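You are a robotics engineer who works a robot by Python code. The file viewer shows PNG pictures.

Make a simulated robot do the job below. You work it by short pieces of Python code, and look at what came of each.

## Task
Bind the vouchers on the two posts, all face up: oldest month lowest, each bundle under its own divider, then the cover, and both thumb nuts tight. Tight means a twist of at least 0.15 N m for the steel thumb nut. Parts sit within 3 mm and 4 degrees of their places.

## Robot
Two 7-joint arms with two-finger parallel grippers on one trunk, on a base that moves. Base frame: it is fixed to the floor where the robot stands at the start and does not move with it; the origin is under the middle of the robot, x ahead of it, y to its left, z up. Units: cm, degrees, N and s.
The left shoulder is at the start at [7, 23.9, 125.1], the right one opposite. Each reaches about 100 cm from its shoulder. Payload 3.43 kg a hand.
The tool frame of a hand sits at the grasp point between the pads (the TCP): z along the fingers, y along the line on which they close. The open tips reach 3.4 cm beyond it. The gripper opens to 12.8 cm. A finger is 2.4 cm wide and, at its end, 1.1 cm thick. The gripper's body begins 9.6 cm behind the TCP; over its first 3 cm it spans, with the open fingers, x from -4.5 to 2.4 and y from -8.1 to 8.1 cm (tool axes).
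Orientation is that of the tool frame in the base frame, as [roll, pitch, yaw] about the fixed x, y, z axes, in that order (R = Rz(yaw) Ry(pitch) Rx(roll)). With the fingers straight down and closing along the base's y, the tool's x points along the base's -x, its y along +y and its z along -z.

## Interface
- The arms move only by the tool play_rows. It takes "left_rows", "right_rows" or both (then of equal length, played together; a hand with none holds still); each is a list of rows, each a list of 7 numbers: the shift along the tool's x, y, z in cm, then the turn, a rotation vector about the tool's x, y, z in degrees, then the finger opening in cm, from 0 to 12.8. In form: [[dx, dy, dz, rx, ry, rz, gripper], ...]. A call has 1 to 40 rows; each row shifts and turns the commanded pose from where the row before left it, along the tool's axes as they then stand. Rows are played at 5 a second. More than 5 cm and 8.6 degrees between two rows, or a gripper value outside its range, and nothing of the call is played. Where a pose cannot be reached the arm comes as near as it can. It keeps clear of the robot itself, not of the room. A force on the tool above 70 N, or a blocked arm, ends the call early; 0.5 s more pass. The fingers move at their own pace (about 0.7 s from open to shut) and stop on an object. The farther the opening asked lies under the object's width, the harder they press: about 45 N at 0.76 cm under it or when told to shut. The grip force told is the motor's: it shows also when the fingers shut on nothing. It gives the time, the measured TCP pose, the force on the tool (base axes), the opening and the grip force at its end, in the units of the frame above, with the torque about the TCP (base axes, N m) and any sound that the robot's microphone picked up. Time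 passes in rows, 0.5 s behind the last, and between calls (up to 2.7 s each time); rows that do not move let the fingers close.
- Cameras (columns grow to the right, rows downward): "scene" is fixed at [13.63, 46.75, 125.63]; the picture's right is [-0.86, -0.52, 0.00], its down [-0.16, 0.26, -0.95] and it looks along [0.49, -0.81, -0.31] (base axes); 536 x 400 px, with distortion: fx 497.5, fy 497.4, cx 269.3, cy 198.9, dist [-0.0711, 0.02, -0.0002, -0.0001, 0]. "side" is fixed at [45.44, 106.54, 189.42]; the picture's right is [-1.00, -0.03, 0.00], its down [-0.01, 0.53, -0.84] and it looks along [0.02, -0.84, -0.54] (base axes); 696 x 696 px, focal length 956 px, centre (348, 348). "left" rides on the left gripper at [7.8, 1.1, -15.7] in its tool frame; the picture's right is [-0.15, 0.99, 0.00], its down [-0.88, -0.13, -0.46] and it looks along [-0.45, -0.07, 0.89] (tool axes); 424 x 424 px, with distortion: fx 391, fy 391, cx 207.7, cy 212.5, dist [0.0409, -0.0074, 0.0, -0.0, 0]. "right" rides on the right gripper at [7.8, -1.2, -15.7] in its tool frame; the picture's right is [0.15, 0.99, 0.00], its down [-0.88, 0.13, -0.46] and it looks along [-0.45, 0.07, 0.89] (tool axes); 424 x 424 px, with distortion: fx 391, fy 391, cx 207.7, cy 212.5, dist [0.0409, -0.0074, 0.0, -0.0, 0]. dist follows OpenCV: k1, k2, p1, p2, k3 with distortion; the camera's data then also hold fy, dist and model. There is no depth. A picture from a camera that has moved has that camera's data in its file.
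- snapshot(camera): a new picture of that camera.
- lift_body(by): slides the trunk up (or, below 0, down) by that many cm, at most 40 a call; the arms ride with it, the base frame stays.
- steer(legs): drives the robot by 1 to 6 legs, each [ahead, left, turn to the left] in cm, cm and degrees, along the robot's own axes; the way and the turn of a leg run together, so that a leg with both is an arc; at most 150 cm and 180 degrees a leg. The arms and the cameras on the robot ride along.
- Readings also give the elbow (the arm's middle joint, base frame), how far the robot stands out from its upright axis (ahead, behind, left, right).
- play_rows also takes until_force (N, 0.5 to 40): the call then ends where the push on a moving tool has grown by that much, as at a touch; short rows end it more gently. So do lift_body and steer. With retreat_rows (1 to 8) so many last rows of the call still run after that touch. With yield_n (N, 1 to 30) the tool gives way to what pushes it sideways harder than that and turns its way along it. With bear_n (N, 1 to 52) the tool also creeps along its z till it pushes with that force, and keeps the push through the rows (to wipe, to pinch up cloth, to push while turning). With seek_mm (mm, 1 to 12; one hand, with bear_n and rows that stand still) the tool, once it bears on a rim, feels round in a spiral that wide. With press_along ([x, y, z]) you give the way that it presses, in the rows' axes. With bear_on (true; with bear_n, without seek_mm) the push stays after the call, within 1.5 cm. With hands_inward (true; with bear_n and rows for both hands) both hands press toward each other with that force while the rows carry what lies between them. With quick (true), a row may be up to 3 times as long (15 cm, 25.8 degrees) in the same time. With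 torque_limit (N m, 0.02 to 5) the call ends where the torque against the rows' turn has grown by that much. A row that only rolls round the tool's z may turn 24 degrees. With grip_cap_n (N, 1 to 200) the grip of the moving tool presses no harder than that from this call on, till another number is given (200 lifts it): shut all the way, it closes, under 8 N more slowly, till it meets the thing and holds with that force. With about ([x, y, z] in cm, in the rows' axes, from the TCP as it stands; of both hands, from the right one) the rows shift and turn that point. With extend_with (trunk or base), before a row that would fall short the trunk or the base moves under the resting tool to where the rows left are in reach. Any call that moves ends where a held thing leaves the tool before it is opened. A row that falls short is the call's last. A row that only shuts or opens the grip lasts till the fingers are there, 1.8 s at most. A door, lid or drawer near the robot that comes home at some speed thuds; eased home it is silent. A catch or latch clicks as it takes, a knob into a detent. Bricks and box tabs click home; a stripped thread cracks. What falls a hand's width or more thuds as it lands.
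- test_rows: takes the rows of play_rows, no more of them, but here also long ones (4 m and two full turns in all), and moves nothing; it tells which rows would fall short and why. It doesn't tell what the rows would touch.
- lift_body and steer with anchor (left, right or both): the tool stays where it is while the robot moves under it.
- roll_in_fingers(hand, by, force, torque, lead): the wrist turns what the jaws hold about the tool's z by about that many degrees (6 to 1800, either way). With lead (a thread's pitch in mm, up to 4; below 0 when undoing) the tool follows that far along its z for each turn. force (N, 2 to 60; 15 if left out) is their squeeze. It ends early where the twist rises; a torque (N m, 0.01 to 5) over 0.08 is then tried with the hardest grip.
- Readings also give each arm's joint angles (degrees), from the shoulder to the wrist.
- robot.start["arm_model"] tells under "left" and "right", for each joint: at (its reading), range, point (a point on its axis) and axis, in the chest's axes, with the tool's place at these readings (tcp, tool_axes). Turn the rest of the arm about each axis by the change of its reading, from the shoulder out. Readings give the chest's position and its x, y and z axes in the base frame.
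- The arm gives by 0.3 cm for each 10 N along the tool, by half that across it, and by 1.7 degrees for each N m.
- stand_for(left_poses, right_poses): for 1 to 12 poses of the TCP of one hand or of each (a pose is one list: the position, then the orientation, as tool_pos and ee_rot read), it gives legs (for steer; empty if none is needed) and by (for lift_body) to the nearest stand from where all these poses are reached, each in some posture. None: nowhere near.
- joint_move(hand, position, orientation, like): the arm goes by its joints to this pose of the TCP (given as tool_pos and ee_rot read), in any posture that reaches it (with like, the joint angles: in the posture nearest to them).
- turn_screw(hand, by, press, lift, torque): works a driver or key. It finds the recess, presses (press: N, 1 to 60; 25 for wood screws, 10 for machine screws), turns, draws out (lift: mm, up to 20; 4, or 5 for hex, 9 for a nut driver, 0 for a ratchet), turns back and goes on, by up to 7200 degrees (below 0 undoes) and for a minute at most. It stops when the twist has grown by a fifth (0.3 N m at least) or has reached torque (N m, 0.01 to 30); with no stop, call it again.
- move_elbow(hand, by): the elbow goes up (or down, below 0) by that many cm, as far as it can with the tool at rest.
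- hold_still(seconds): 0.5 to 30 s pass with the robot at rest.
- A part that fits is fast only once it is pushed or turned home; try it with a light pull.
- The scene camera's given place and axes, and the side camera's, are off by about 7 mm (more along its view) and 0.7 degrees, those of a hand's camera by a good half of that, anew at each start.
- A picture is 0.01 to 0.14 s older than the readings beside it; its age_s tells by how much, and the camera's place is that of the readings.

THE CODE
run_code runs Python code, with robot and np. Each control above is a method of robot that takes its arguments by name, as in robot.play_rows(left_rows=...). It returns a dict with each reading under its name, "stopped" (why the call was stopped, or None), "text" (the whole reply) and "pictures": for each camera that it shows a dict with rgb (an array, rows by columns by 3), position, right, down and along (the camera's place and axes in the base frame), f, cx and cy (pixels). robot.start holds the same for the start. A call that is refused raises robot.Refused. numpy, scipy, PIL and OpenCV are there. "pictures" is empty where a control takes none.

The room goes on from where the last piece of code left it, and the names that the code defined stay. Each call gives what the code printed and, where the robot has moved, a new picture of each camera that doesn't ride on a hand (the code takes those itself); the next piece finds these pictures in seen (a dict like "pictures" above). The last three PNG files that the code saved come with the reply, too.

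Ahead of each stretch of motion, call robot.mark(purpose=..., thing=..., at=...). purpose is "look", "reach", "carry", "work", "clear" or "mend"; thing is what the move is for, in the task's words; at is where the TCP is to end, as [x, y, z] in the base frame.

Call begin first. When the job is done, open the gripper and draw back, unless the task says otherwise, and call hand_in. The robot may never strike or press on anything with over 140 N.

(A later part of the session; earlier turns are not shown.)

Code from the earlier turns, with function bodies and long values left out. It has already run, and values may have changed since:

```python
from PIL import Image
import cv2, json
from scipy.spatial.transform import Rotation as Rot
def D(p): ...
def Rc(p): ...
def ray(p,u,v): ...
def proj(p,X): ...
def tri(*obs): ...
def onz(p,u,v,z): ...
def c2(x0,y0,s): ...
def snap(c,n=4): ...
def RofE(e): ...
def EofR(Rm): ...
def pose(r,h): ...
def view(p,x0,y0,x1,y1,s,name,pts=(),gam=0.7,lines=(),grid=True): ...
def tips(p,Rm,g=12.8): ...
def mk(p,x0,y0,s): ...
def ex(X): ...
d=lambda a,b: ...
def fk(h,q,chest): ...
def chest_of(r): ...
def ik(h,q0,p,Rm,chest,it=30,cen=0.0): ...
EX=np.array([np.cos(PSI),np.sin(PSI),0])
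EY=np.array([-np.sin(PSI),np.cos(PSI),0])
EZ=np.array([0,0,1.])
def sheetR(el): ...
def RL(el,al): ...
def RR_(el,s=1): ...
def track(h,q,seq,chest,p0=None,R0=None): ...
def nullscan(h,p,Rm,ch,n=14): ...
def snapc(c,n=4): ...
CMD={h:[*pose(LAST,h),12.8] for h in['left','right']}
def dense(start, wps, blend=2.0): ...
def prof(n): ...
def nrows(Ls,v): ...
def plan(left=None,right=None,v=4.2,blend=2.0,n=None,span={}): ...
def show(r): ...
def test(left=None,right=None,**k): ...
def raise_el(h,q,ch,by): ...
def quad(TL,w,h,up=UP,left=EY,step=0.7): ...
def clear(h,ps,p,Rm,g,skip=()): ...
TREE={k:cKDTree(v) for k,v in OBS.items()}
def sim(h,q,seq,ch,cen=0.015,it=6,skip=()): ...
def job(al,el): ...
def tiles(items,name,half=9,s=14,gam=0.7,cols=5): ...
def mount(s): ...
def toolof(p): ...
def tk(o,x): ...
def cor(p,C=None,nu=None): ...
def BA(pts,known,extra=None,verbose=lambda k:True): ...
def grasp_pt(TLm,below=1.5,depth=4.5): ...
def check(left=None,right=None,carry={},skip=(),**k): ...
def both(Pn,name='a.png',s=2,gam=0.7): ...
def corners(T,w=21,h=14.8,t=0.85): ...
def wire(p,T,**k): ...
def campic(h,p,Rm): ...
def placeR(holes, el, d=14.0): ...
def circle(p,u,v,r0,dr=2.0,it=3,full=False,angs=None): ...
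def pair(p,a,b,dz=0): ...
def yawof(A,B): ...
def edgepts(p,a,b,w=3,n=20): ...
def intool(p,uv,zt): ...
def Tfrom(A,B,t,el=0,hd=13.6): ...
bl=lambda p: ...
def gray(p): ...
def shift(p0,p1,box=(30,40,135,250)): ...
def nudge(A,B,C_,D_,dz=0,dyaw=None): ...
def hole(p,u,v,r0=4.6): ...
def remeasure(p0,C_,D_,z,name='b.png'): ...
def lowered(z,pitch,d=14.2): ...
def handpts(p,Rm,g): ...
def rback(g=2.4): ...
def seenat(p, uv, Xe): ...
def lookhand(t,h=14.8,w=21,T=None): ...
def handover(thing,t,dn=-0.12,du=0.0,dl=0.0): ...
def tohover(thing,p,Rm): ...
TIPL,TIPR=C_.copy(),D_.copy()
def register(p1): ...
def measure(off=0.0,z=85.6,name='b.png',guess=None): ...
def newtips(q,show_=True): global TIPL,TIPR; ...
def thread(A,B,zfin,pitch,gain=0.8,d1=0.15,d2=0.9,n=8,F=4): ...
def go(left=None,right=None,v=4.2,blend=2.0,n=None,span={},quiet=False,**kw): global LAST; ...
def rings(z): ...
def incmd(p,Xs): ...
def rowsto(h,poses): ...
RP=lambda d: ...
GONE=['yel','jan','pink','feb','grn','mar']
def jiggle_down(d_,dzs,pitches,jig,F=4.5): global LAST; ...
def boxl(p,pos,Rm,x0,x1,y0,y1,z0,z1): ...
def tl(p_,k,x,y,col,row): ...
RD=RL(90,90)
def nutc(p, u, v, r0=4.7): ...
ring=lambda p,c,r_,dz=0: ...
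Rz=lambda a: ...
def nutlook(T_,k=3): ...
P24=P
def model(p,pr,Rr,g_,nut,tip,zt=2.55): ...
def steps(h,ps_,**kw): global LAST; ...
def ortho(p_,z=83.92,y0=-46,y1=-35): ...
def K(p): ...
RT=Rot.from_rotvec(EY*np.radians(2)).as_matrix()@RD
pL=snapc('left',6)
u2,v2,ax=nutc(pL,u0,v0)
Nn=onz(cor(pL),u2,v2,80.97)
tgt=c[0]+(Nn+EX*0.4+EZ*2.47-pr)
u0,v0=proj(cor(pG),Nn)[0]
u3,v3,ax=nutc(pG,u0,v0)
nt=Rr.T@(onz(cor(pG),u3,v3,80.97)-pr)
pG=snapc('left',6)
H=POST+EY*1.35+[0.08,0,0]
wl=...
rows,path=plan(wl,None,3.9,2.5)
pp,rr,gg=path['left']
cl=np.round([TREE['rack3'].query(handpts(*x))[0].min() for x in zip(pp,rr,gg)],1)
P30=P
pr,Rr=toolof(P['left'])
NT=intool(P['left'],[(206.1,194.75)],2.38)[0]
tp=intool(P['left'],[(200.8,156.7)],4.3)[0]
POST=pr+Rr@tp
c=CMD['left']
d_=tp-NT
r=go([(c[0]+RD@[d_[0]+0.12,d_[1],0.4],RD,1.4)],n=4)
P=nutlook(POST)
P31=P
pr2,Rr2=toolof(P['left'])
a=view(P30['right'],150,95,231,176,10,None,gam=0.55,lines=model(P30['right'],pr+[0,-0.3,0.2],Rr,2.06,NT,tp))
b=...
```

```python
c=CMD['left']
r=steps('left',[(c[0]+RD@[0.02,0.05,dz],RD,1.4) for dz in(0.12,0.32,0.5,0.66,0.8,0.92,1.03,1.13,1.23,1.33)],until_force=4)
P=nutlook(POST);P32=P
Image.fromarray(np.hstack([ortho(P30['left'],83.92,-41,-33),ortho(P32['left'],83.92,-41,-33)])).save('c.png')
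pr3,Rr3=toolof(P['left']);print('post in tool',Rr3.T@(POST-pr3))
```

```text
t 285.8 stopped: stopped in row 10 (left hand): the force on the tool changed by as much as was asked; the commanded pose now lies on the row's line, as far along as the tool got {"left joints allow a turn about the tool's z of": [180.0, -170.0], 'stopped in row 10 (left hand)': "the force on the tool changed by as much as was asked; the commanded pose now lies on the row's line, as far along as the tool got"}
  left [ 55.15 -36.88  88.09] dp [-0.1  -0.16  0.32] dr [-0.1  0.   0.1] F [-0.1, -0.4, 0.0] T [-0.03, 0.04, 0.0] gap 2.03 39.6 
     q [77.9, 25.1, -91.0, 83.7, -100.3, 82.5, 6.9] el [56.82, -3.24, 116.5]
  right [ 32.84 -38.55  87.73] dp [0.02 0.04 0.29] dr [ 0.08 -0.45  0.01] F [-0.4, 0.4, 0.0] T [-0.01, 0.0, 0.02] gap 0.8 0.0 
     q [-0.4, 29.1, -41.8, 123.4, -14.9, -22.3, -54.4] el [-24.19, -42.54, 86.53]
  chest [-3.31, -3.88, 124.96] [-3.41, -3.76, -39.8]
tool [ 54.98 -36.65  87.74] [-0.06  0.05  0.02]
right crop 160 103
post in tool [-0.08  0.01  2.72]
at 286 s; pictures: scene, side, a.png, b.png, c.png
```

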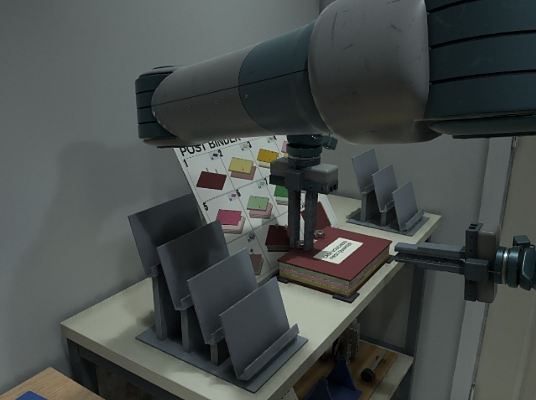

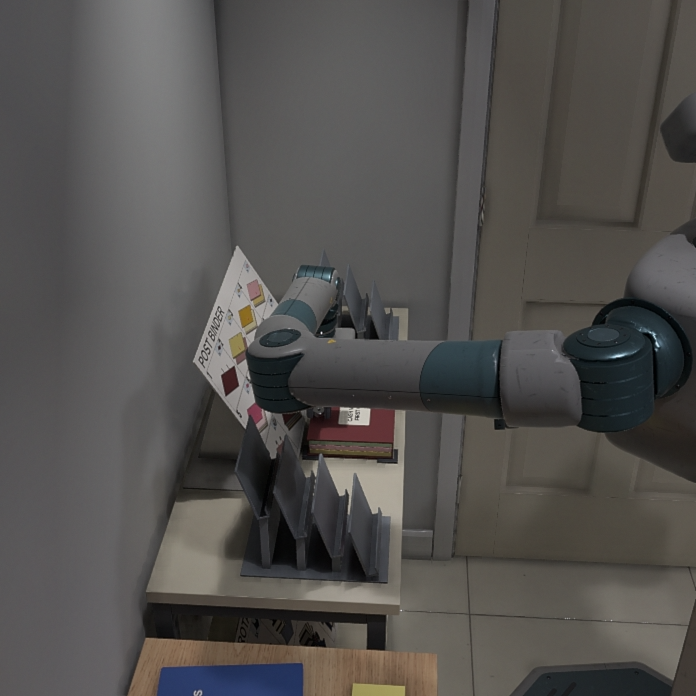

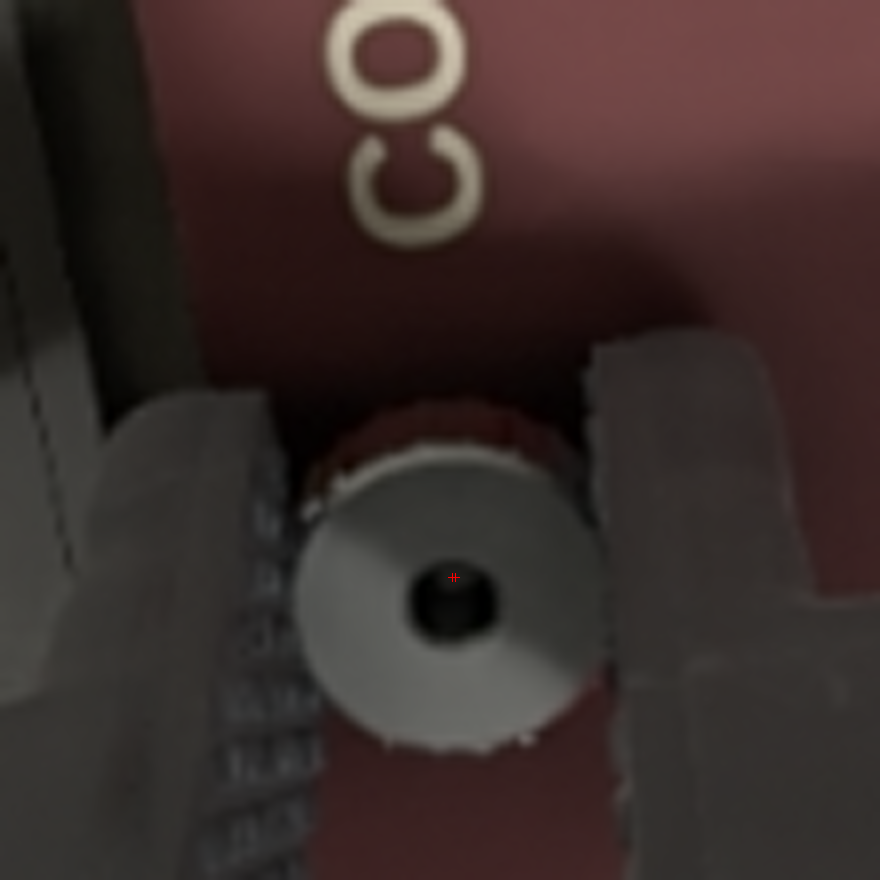

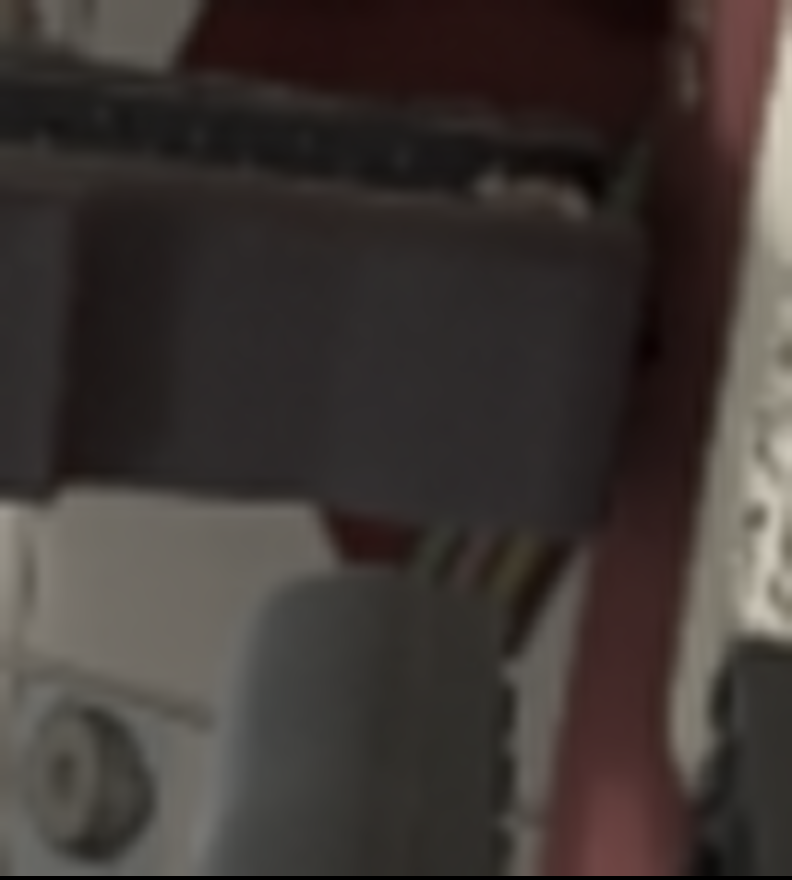

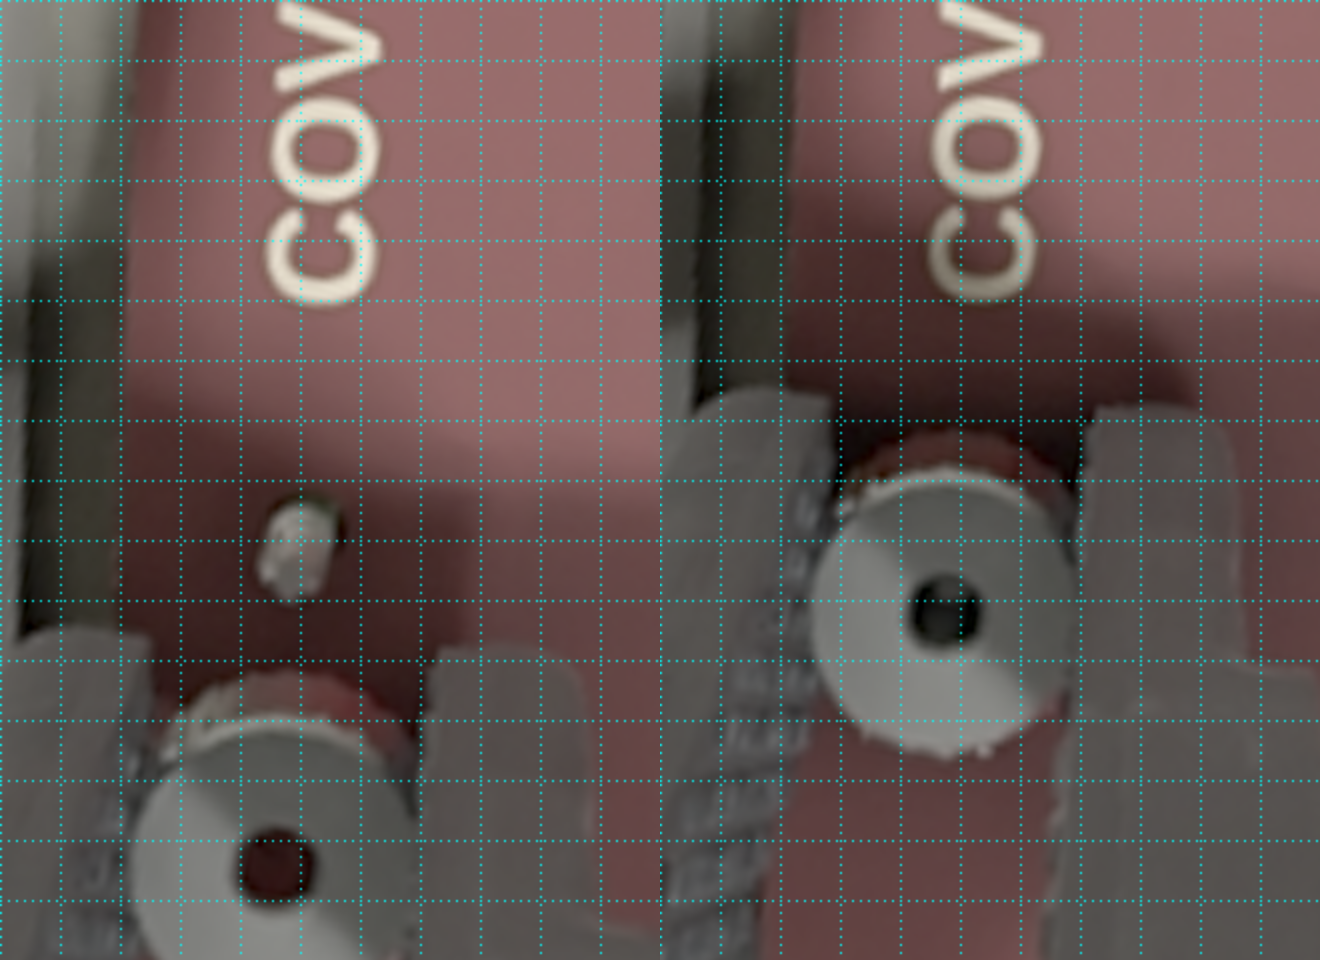

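```python
robot.mark(purpose="work",thing="thumb nut",at=[55.1,-36.7,87.5])
r=robot.roll_in_fingers(hand='left',by=1800,force=15,torque=0.25,lead=0.8);LAST=r
print(r['text'])
P=nutlook(POST);P33=P
```

```text
time_s: 364.2
left_tool_pos: [55.18, -36.65, 87.62]
left_ee_rot: [-179.7, -0.5, -135.2]
left_ft_force: [0.1, -0.7, 0.3]
left_mean force: [-0.06, 0.01, 0.15]
left_torque: [0.03, -0.01, 0.02]
left_finger_gap: 3.38
left_gripper_force: 0.0
left_joint angles: [74.2, 25.4, -85.5, 84.0, -104.1, 85.6, -37.0]
left_elbow: [56.55, -2.57, 114.41]
right_tool_pos: [32.85, -38.54, 87.74]
right_ee_rot: [-96.4, 0.1, -92.4]
right_ft_force: [0.1, -0.5, -0.3]
right_mean force: [0.03, -0.1, -0.05]
right_torque: [0.0, -0.01, 0.0]
right_finger_gap: 0.8
right_gripper_force: 0.0
right_joint angles: [-0.4, 29.1, -41.8, 123.4, -14.9, -22.3, -54.4]
right_elbow: [-24.19, -42.54, 86.53]
trunk travel left (down, up): [-73.1, 20.9]
robot x, y, heading: [-3.41, -3.75, -39.8]
stands out: [73.0, 29.9, 46.9, 51.2]
chest position: [-3.31, -3.88, 124.97]
chest axes: [[0.7691, -0.6391, -0.0034], [0.6391, 0.7691, 0.0001], [0.0025, -0.0023, 1.0]]
fingers rolled: 1540.0
strokes: 13
stopped: the twist at the wrist rose to the torque asked for
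tool [ 55.25 -36.67  87.47] [ -0.5   -0.09 -43.13]
right crop 160 103
at 364 s; pictures: scene, side, a.png, b.png, c.png
```

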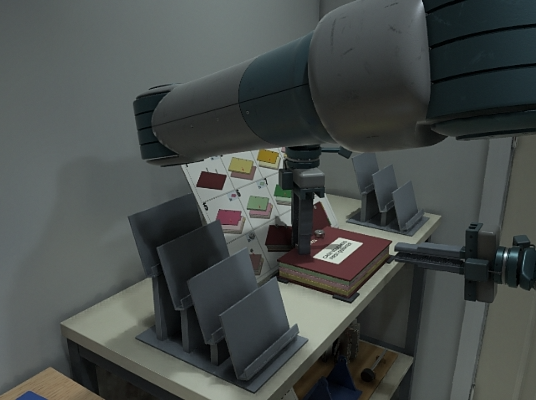

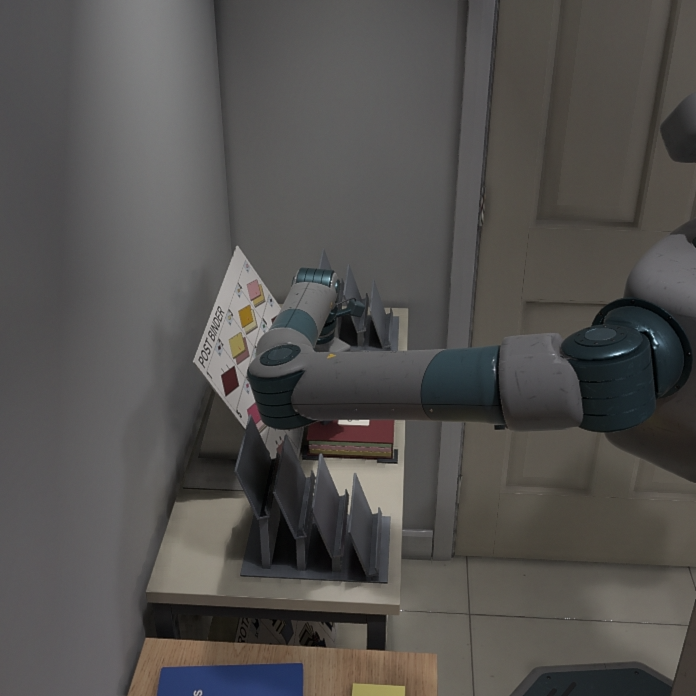

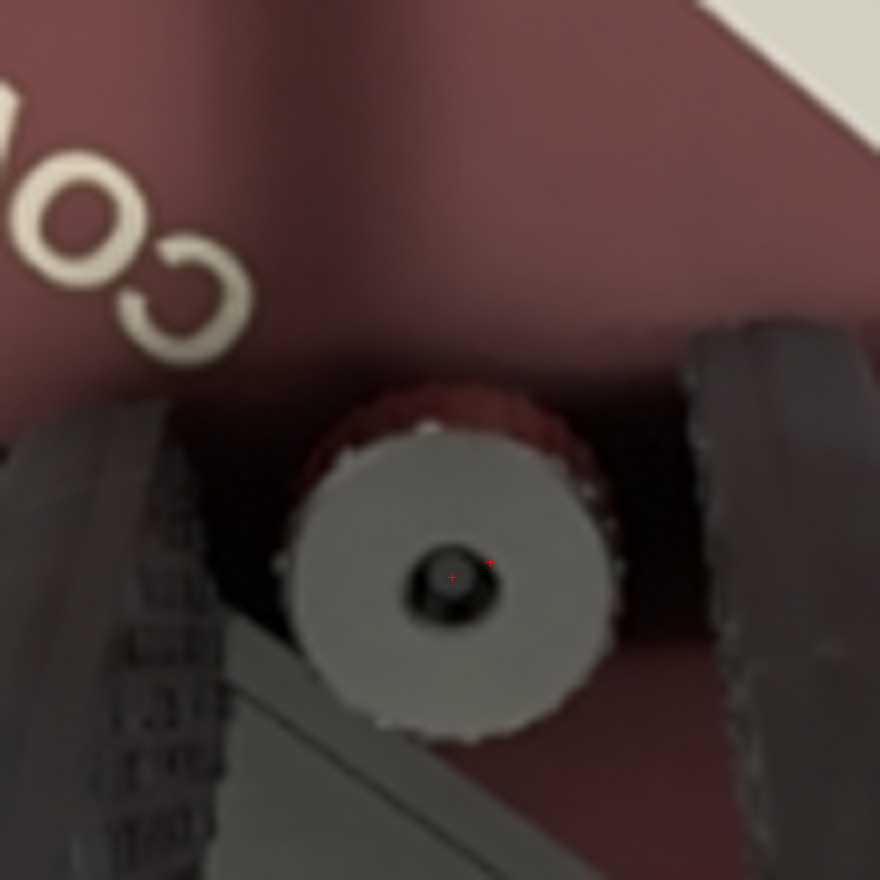

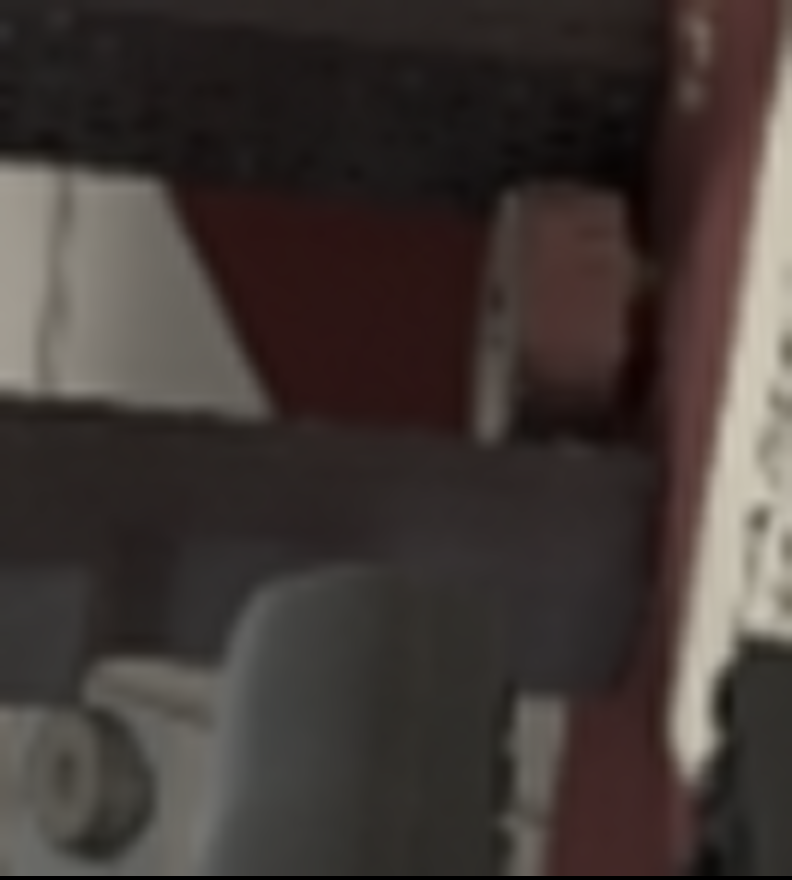

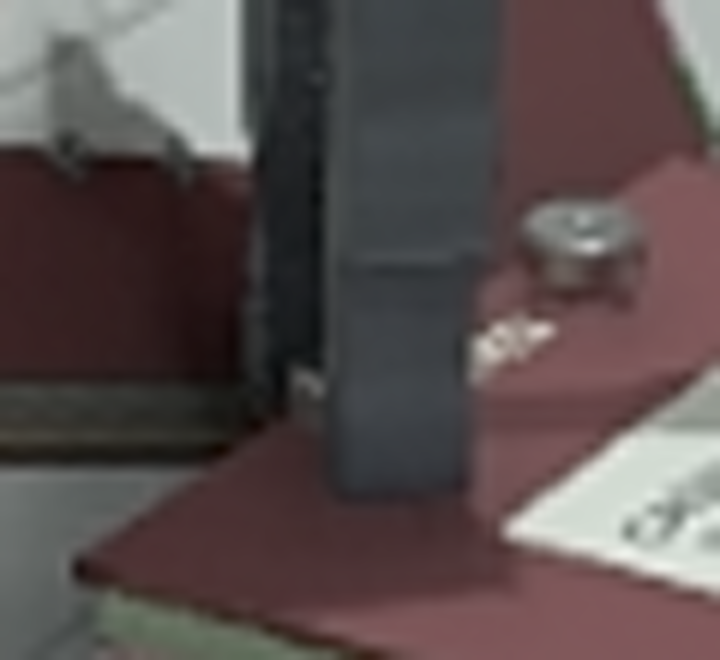

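```python
Pn={k:snapc(k,12) for k in['right','scene']}
def shift(pa,pb,u,v,hu,hv):
    f=lambda p:(lambda g:(cv2.GaussianBlur(g,(0,0),0.9)-cv2.GaussianBlur(g,(0,0),3)))(np.log(gray(p)+10)).astype(np.float32)
    W=np.array([[1,0,u-hu],[0,1,v-hv]],np.float32)
    try: cc,W=cv2.findTransformECC(f(pa)[v-hv:v+hv+1,u-hu:u+hu+1].copy(),f(pb),W,cv2.MOTION_TRANSLATION,(3,80,1e-6),None,1)
    except Exception: return None
    return np.r_[W[:,2]-[u-hu,v-hv],cc].round(2).tolist()
pat={'label':(246,26,12,14),'label2':(236,90,12,25),'sign':(185,14,12,12),'sign2':(140,110,14,14),'sign3':(140,25,14,14),'nutR':(223,43,9,16)}
for nm,a,b in(('before 1st -> before 2nd',P24['right'],P30['right']),('before 2nd -> now',P30['right'],Pn['right']),('seated 2nd -> now',P32['right'],Pn['right'])):
    print(nm,{k:shift(a,b,*v) for k,v in pat.items()})
Image.fromarray(np.hstack([view(p_['right'],160,0,360,200,4,None) for p_ in(P32,Pn)])).save('a.png')
```

```text
before 1st -> before 2nd {'label': [0.25, -0.28, 0.96], 'label2': [0.21, -0.24, 0.96], 'sign': [0.01, -0.31, 0.96], 'sign2': None, 'sign3': [-0.01, -0.37, 0.55], 'nutR': [-0.55, 2.56, 0.49]}
before 2nd -> now {'label': [-0.1, 0.18, 1.0], 'label2': [0.04, 0.0, 0.93], 'sign': [0.09, -0.04, 1.0], 'sign2': [-0.43, 1.06, 0.36], 'sign3': [0.08, -0.13, 1.0], 'nutR': [0.05, -0.3, 0.94]}
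seated 2nd -> now {'label': [0.12, 0.21, 0.99], 'label2': [0.24, 0.19, 0.94], 'sign': [0.23, -0.07, 0.99], 'sign2': None, 'sign3': [0.21, -0.13, 1.0], 'nutR': [0.22, 0.1, 0.9]}
at 364 s; pictures: a.png
```

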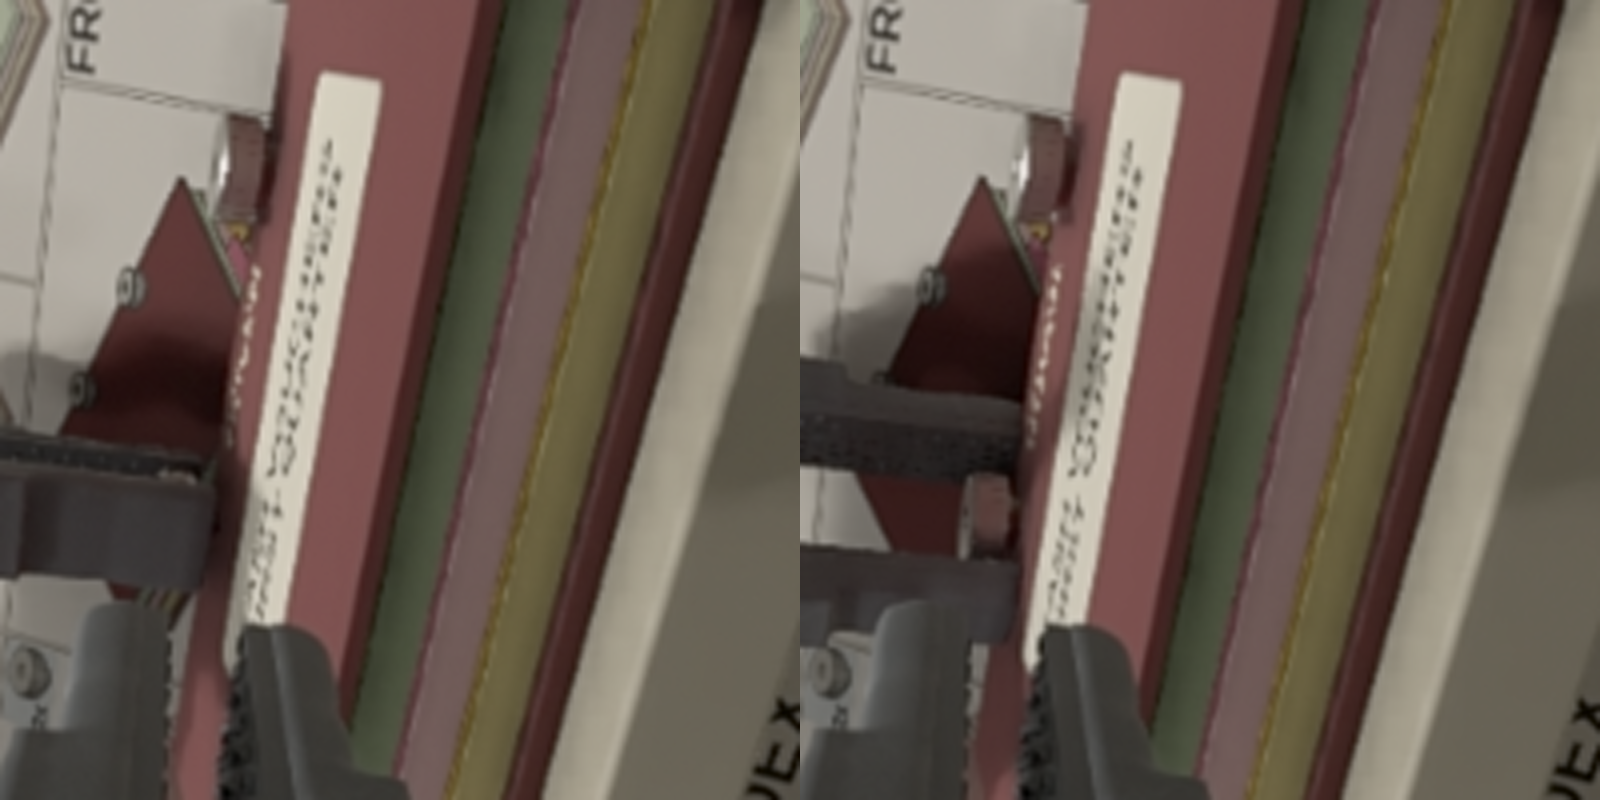

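```python
p_,R_=pose(LAST,'left');CMD['left']=[p_,R_,3.4];c=CMD['left'];cr=CMD['right']
wl=[(c[0]+[0,0,4.5],c[1],3.8),([44,-28,104],c[1],4.5)]
wr=[([30.5,-43,94],RR_(8),3.0)]
check(wl,wr,skip=GONE,blend=2,n=9)
robot.mark(purpose="clear",thing="thumb nut",at=[44,-28,104])
r=go(wl,wr,blend=2,n=9)
snapc('left',3);PF={k:snapc(k,8) for k in['left','right','scene','side']}
both({'left':PF['left'],'right':PF['right']},'a.png',gam=0.8)
u,v=proj(cor(PF['scene']),TIPL)[0];view(PF['scene'],int(u)-50,int(v)-40,int(u)+110,int(v)+70,7,'b.png')
u,v=proj(cor(PF['side']),TIPL)[0];view(PF['side'],int(u)-50,int(v)-60,int(u)+130,int(v)+70,6,'c.png');
```

```text
left 9 rows q [ 86.  33. -80. 116. -90.  98. -13.] err 0.000 j6 85 97 elbow [ 59.   2. 123.] [((0.6, 0), 'stack/finger'), ((2.4, 0), 'sign/finger'), ((6.0, 0), 'sign/body'), ((8.5, 0), 'rack3/arm'), ((10.0, 0), 'rack2/arm')]
right 9 rows q [ -5.  30. -30. 123. -16.  -5. -51.] err 0.000 j6 -22 -4 elbow [-26. -41.  87.] [((5.2, 0), 'stack/finger'), ((18.0, 0), 'stack/body'), ((22.8, 0), 'stack/arm'), ((23.0, 0), 'sign/finger'), ((25.1, 9), 'rkgrn/finger')]
between hands [15.6 15.7 15.9 15.7 15.  14.9 15.6 16.2 16.3 16.4]
every row is in reach
t 366.6 stopped: None {"left joints allow a turn about the tool's z of": [160.0, -180.0], "right joints allow a turn about the tool's z of": [330.0, -190.0]}
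  left [ 43.91 -27.87 103.87] dp [-0.09  0.13 -0.13] dr [-0.07 -0.21  0.  ] F [0.2, 0.2, 0.1] T [0.01, 0.05, -0.01] gap 4.46 0.0 
     q [84.4, 32.8, -78.5, 116.7, -91.0, 99.1, -12.3] el [59.21, 1.78, 121.82]
  right [ 30.39 -43.14  94.33] dp [-0.11 -0.14  0.33] dr [ 0.09 -0.2   0.2 ] F [0.3, -0.2, -0.9] T [0.0, -0.01, 0.0] gap 2.94 0.1 
     q [-5.1, 29.7, -30.2, 123.7, -16.7, -4.7, -50.9] el [-26.77, -41.53, 87.0]
  chest [-3.34, -3.85, 124.97] [-3.41, -3.76, -39.8]
at 367 s; pictures: scene, side, a.png, b.png, c.png
```

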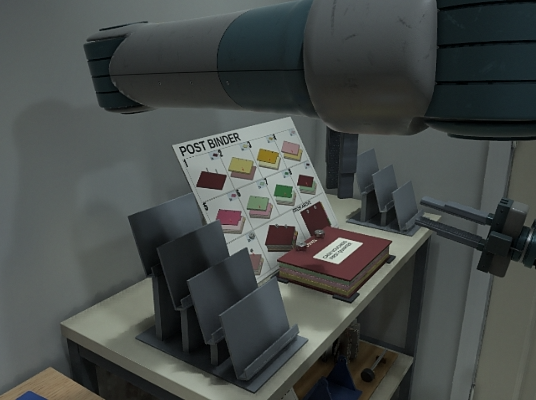

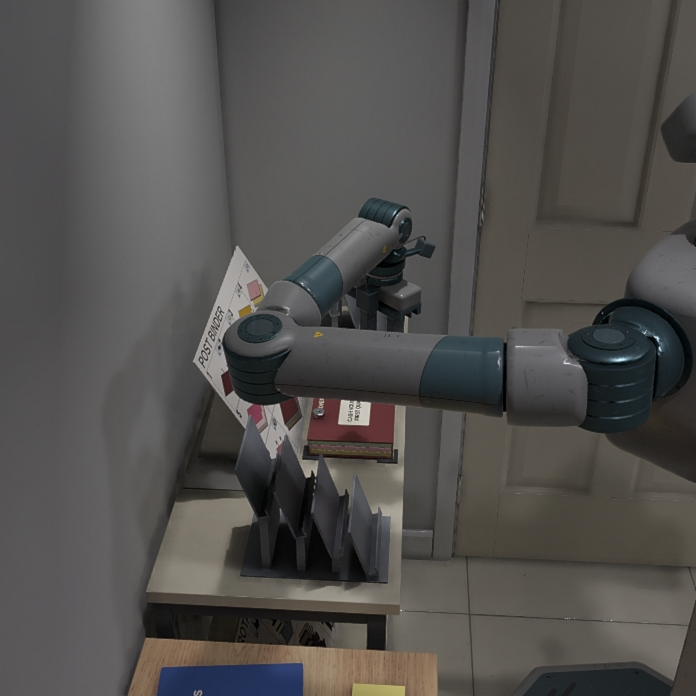

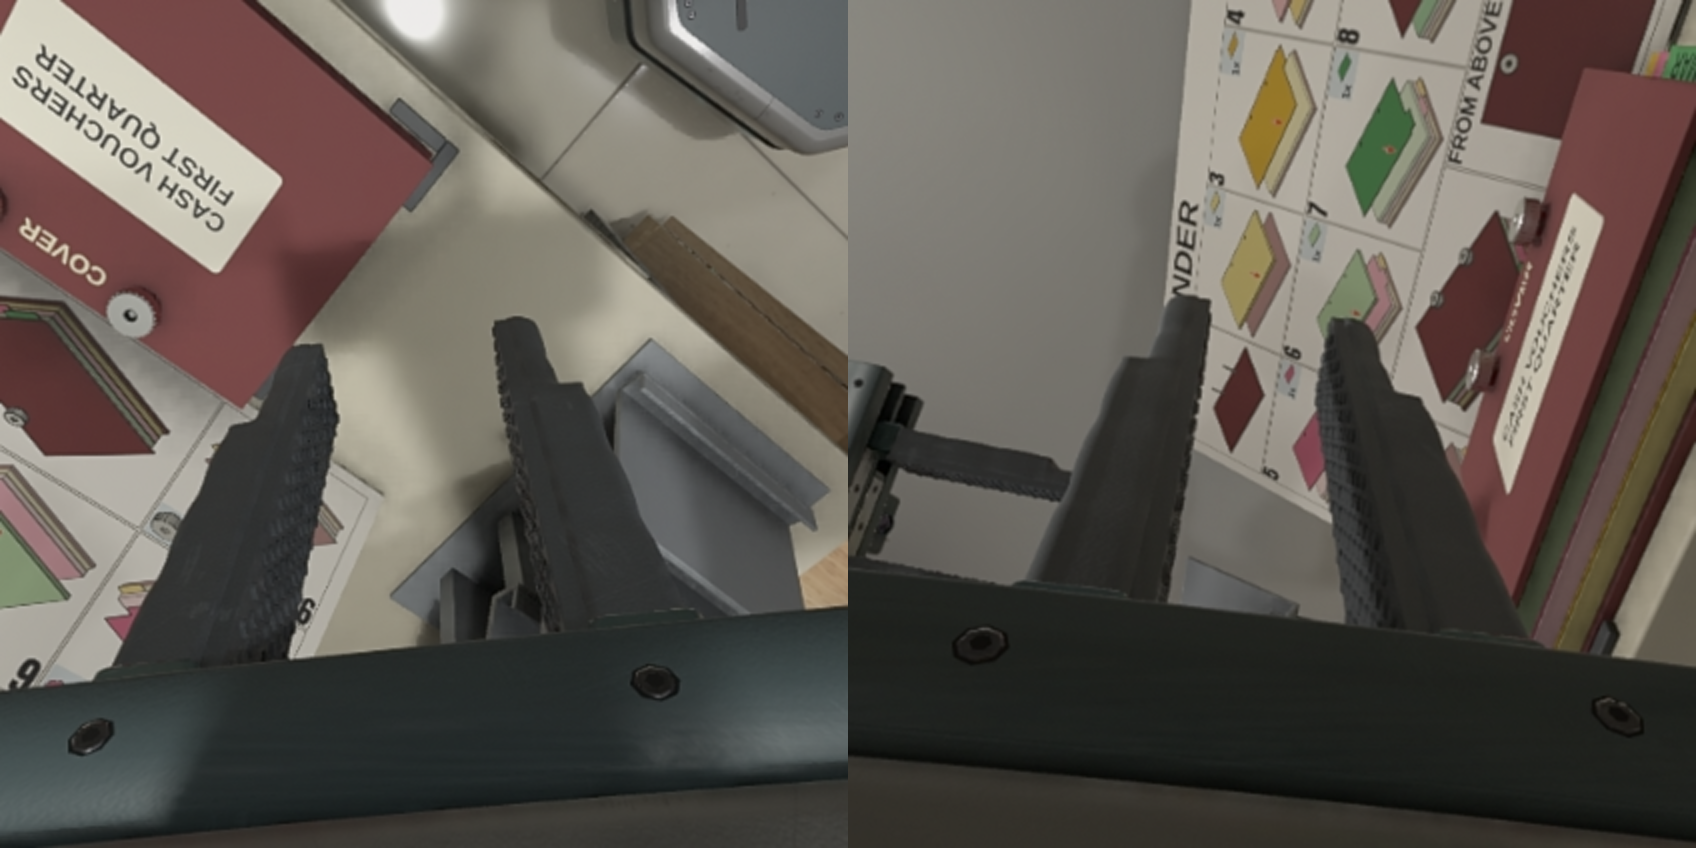

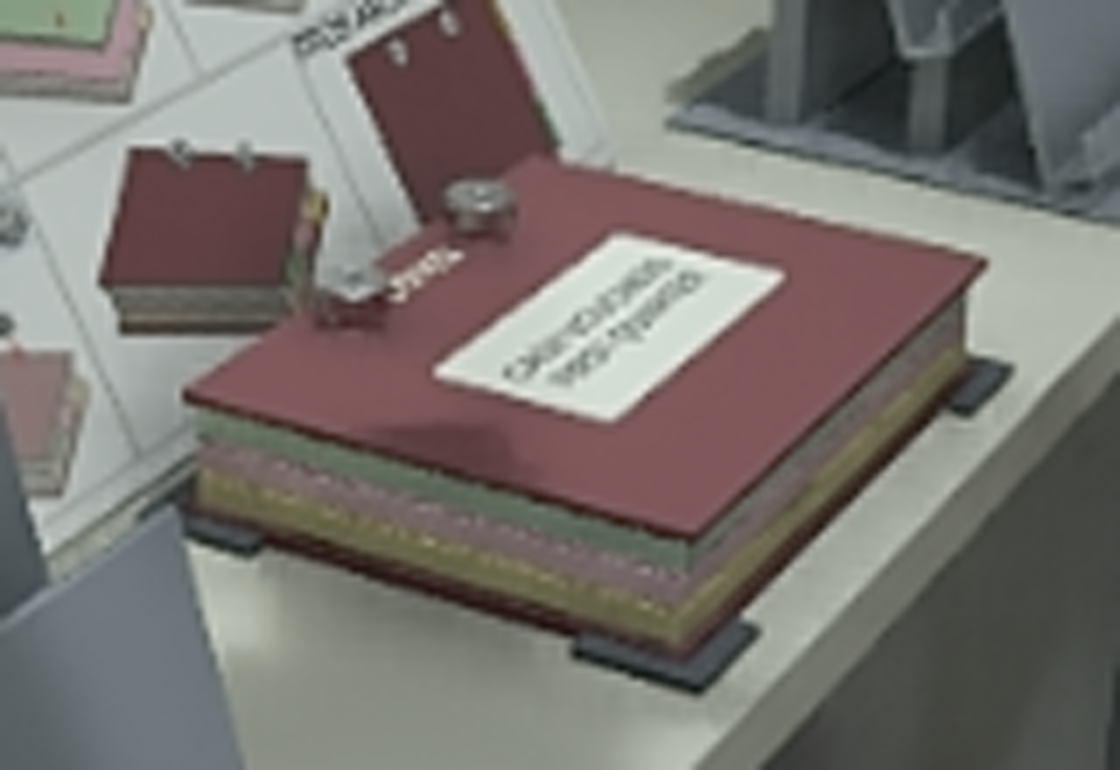

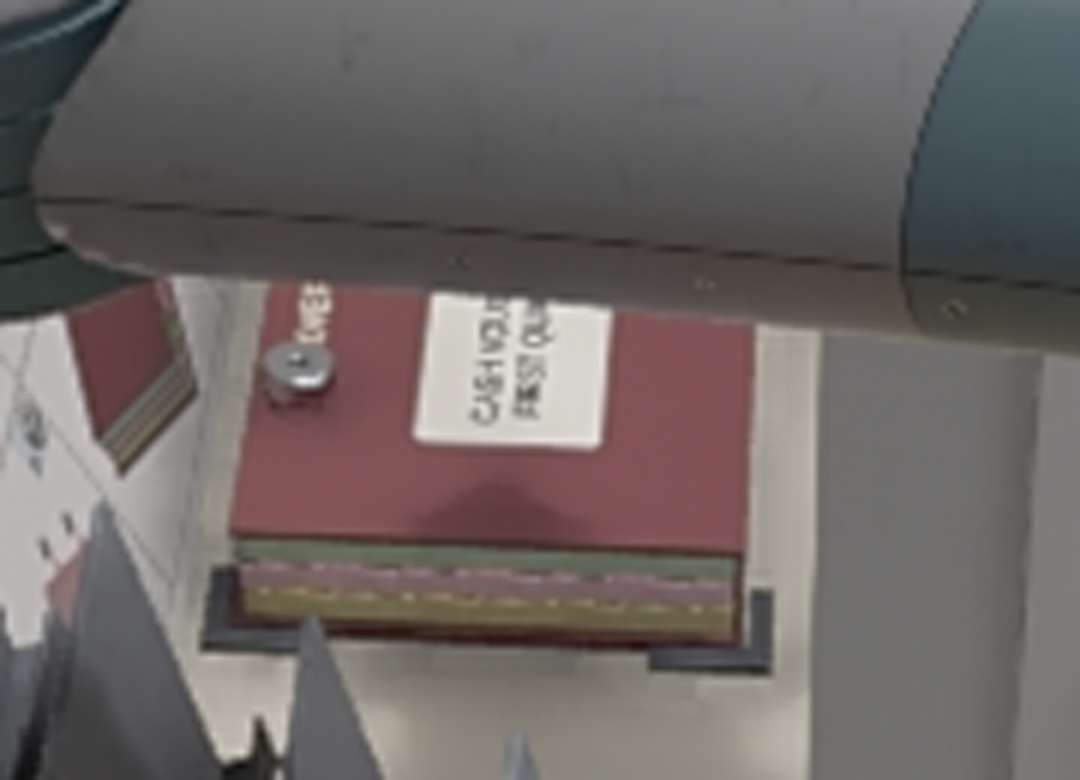

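Request:
hand_in()

```text
Handed in.
```

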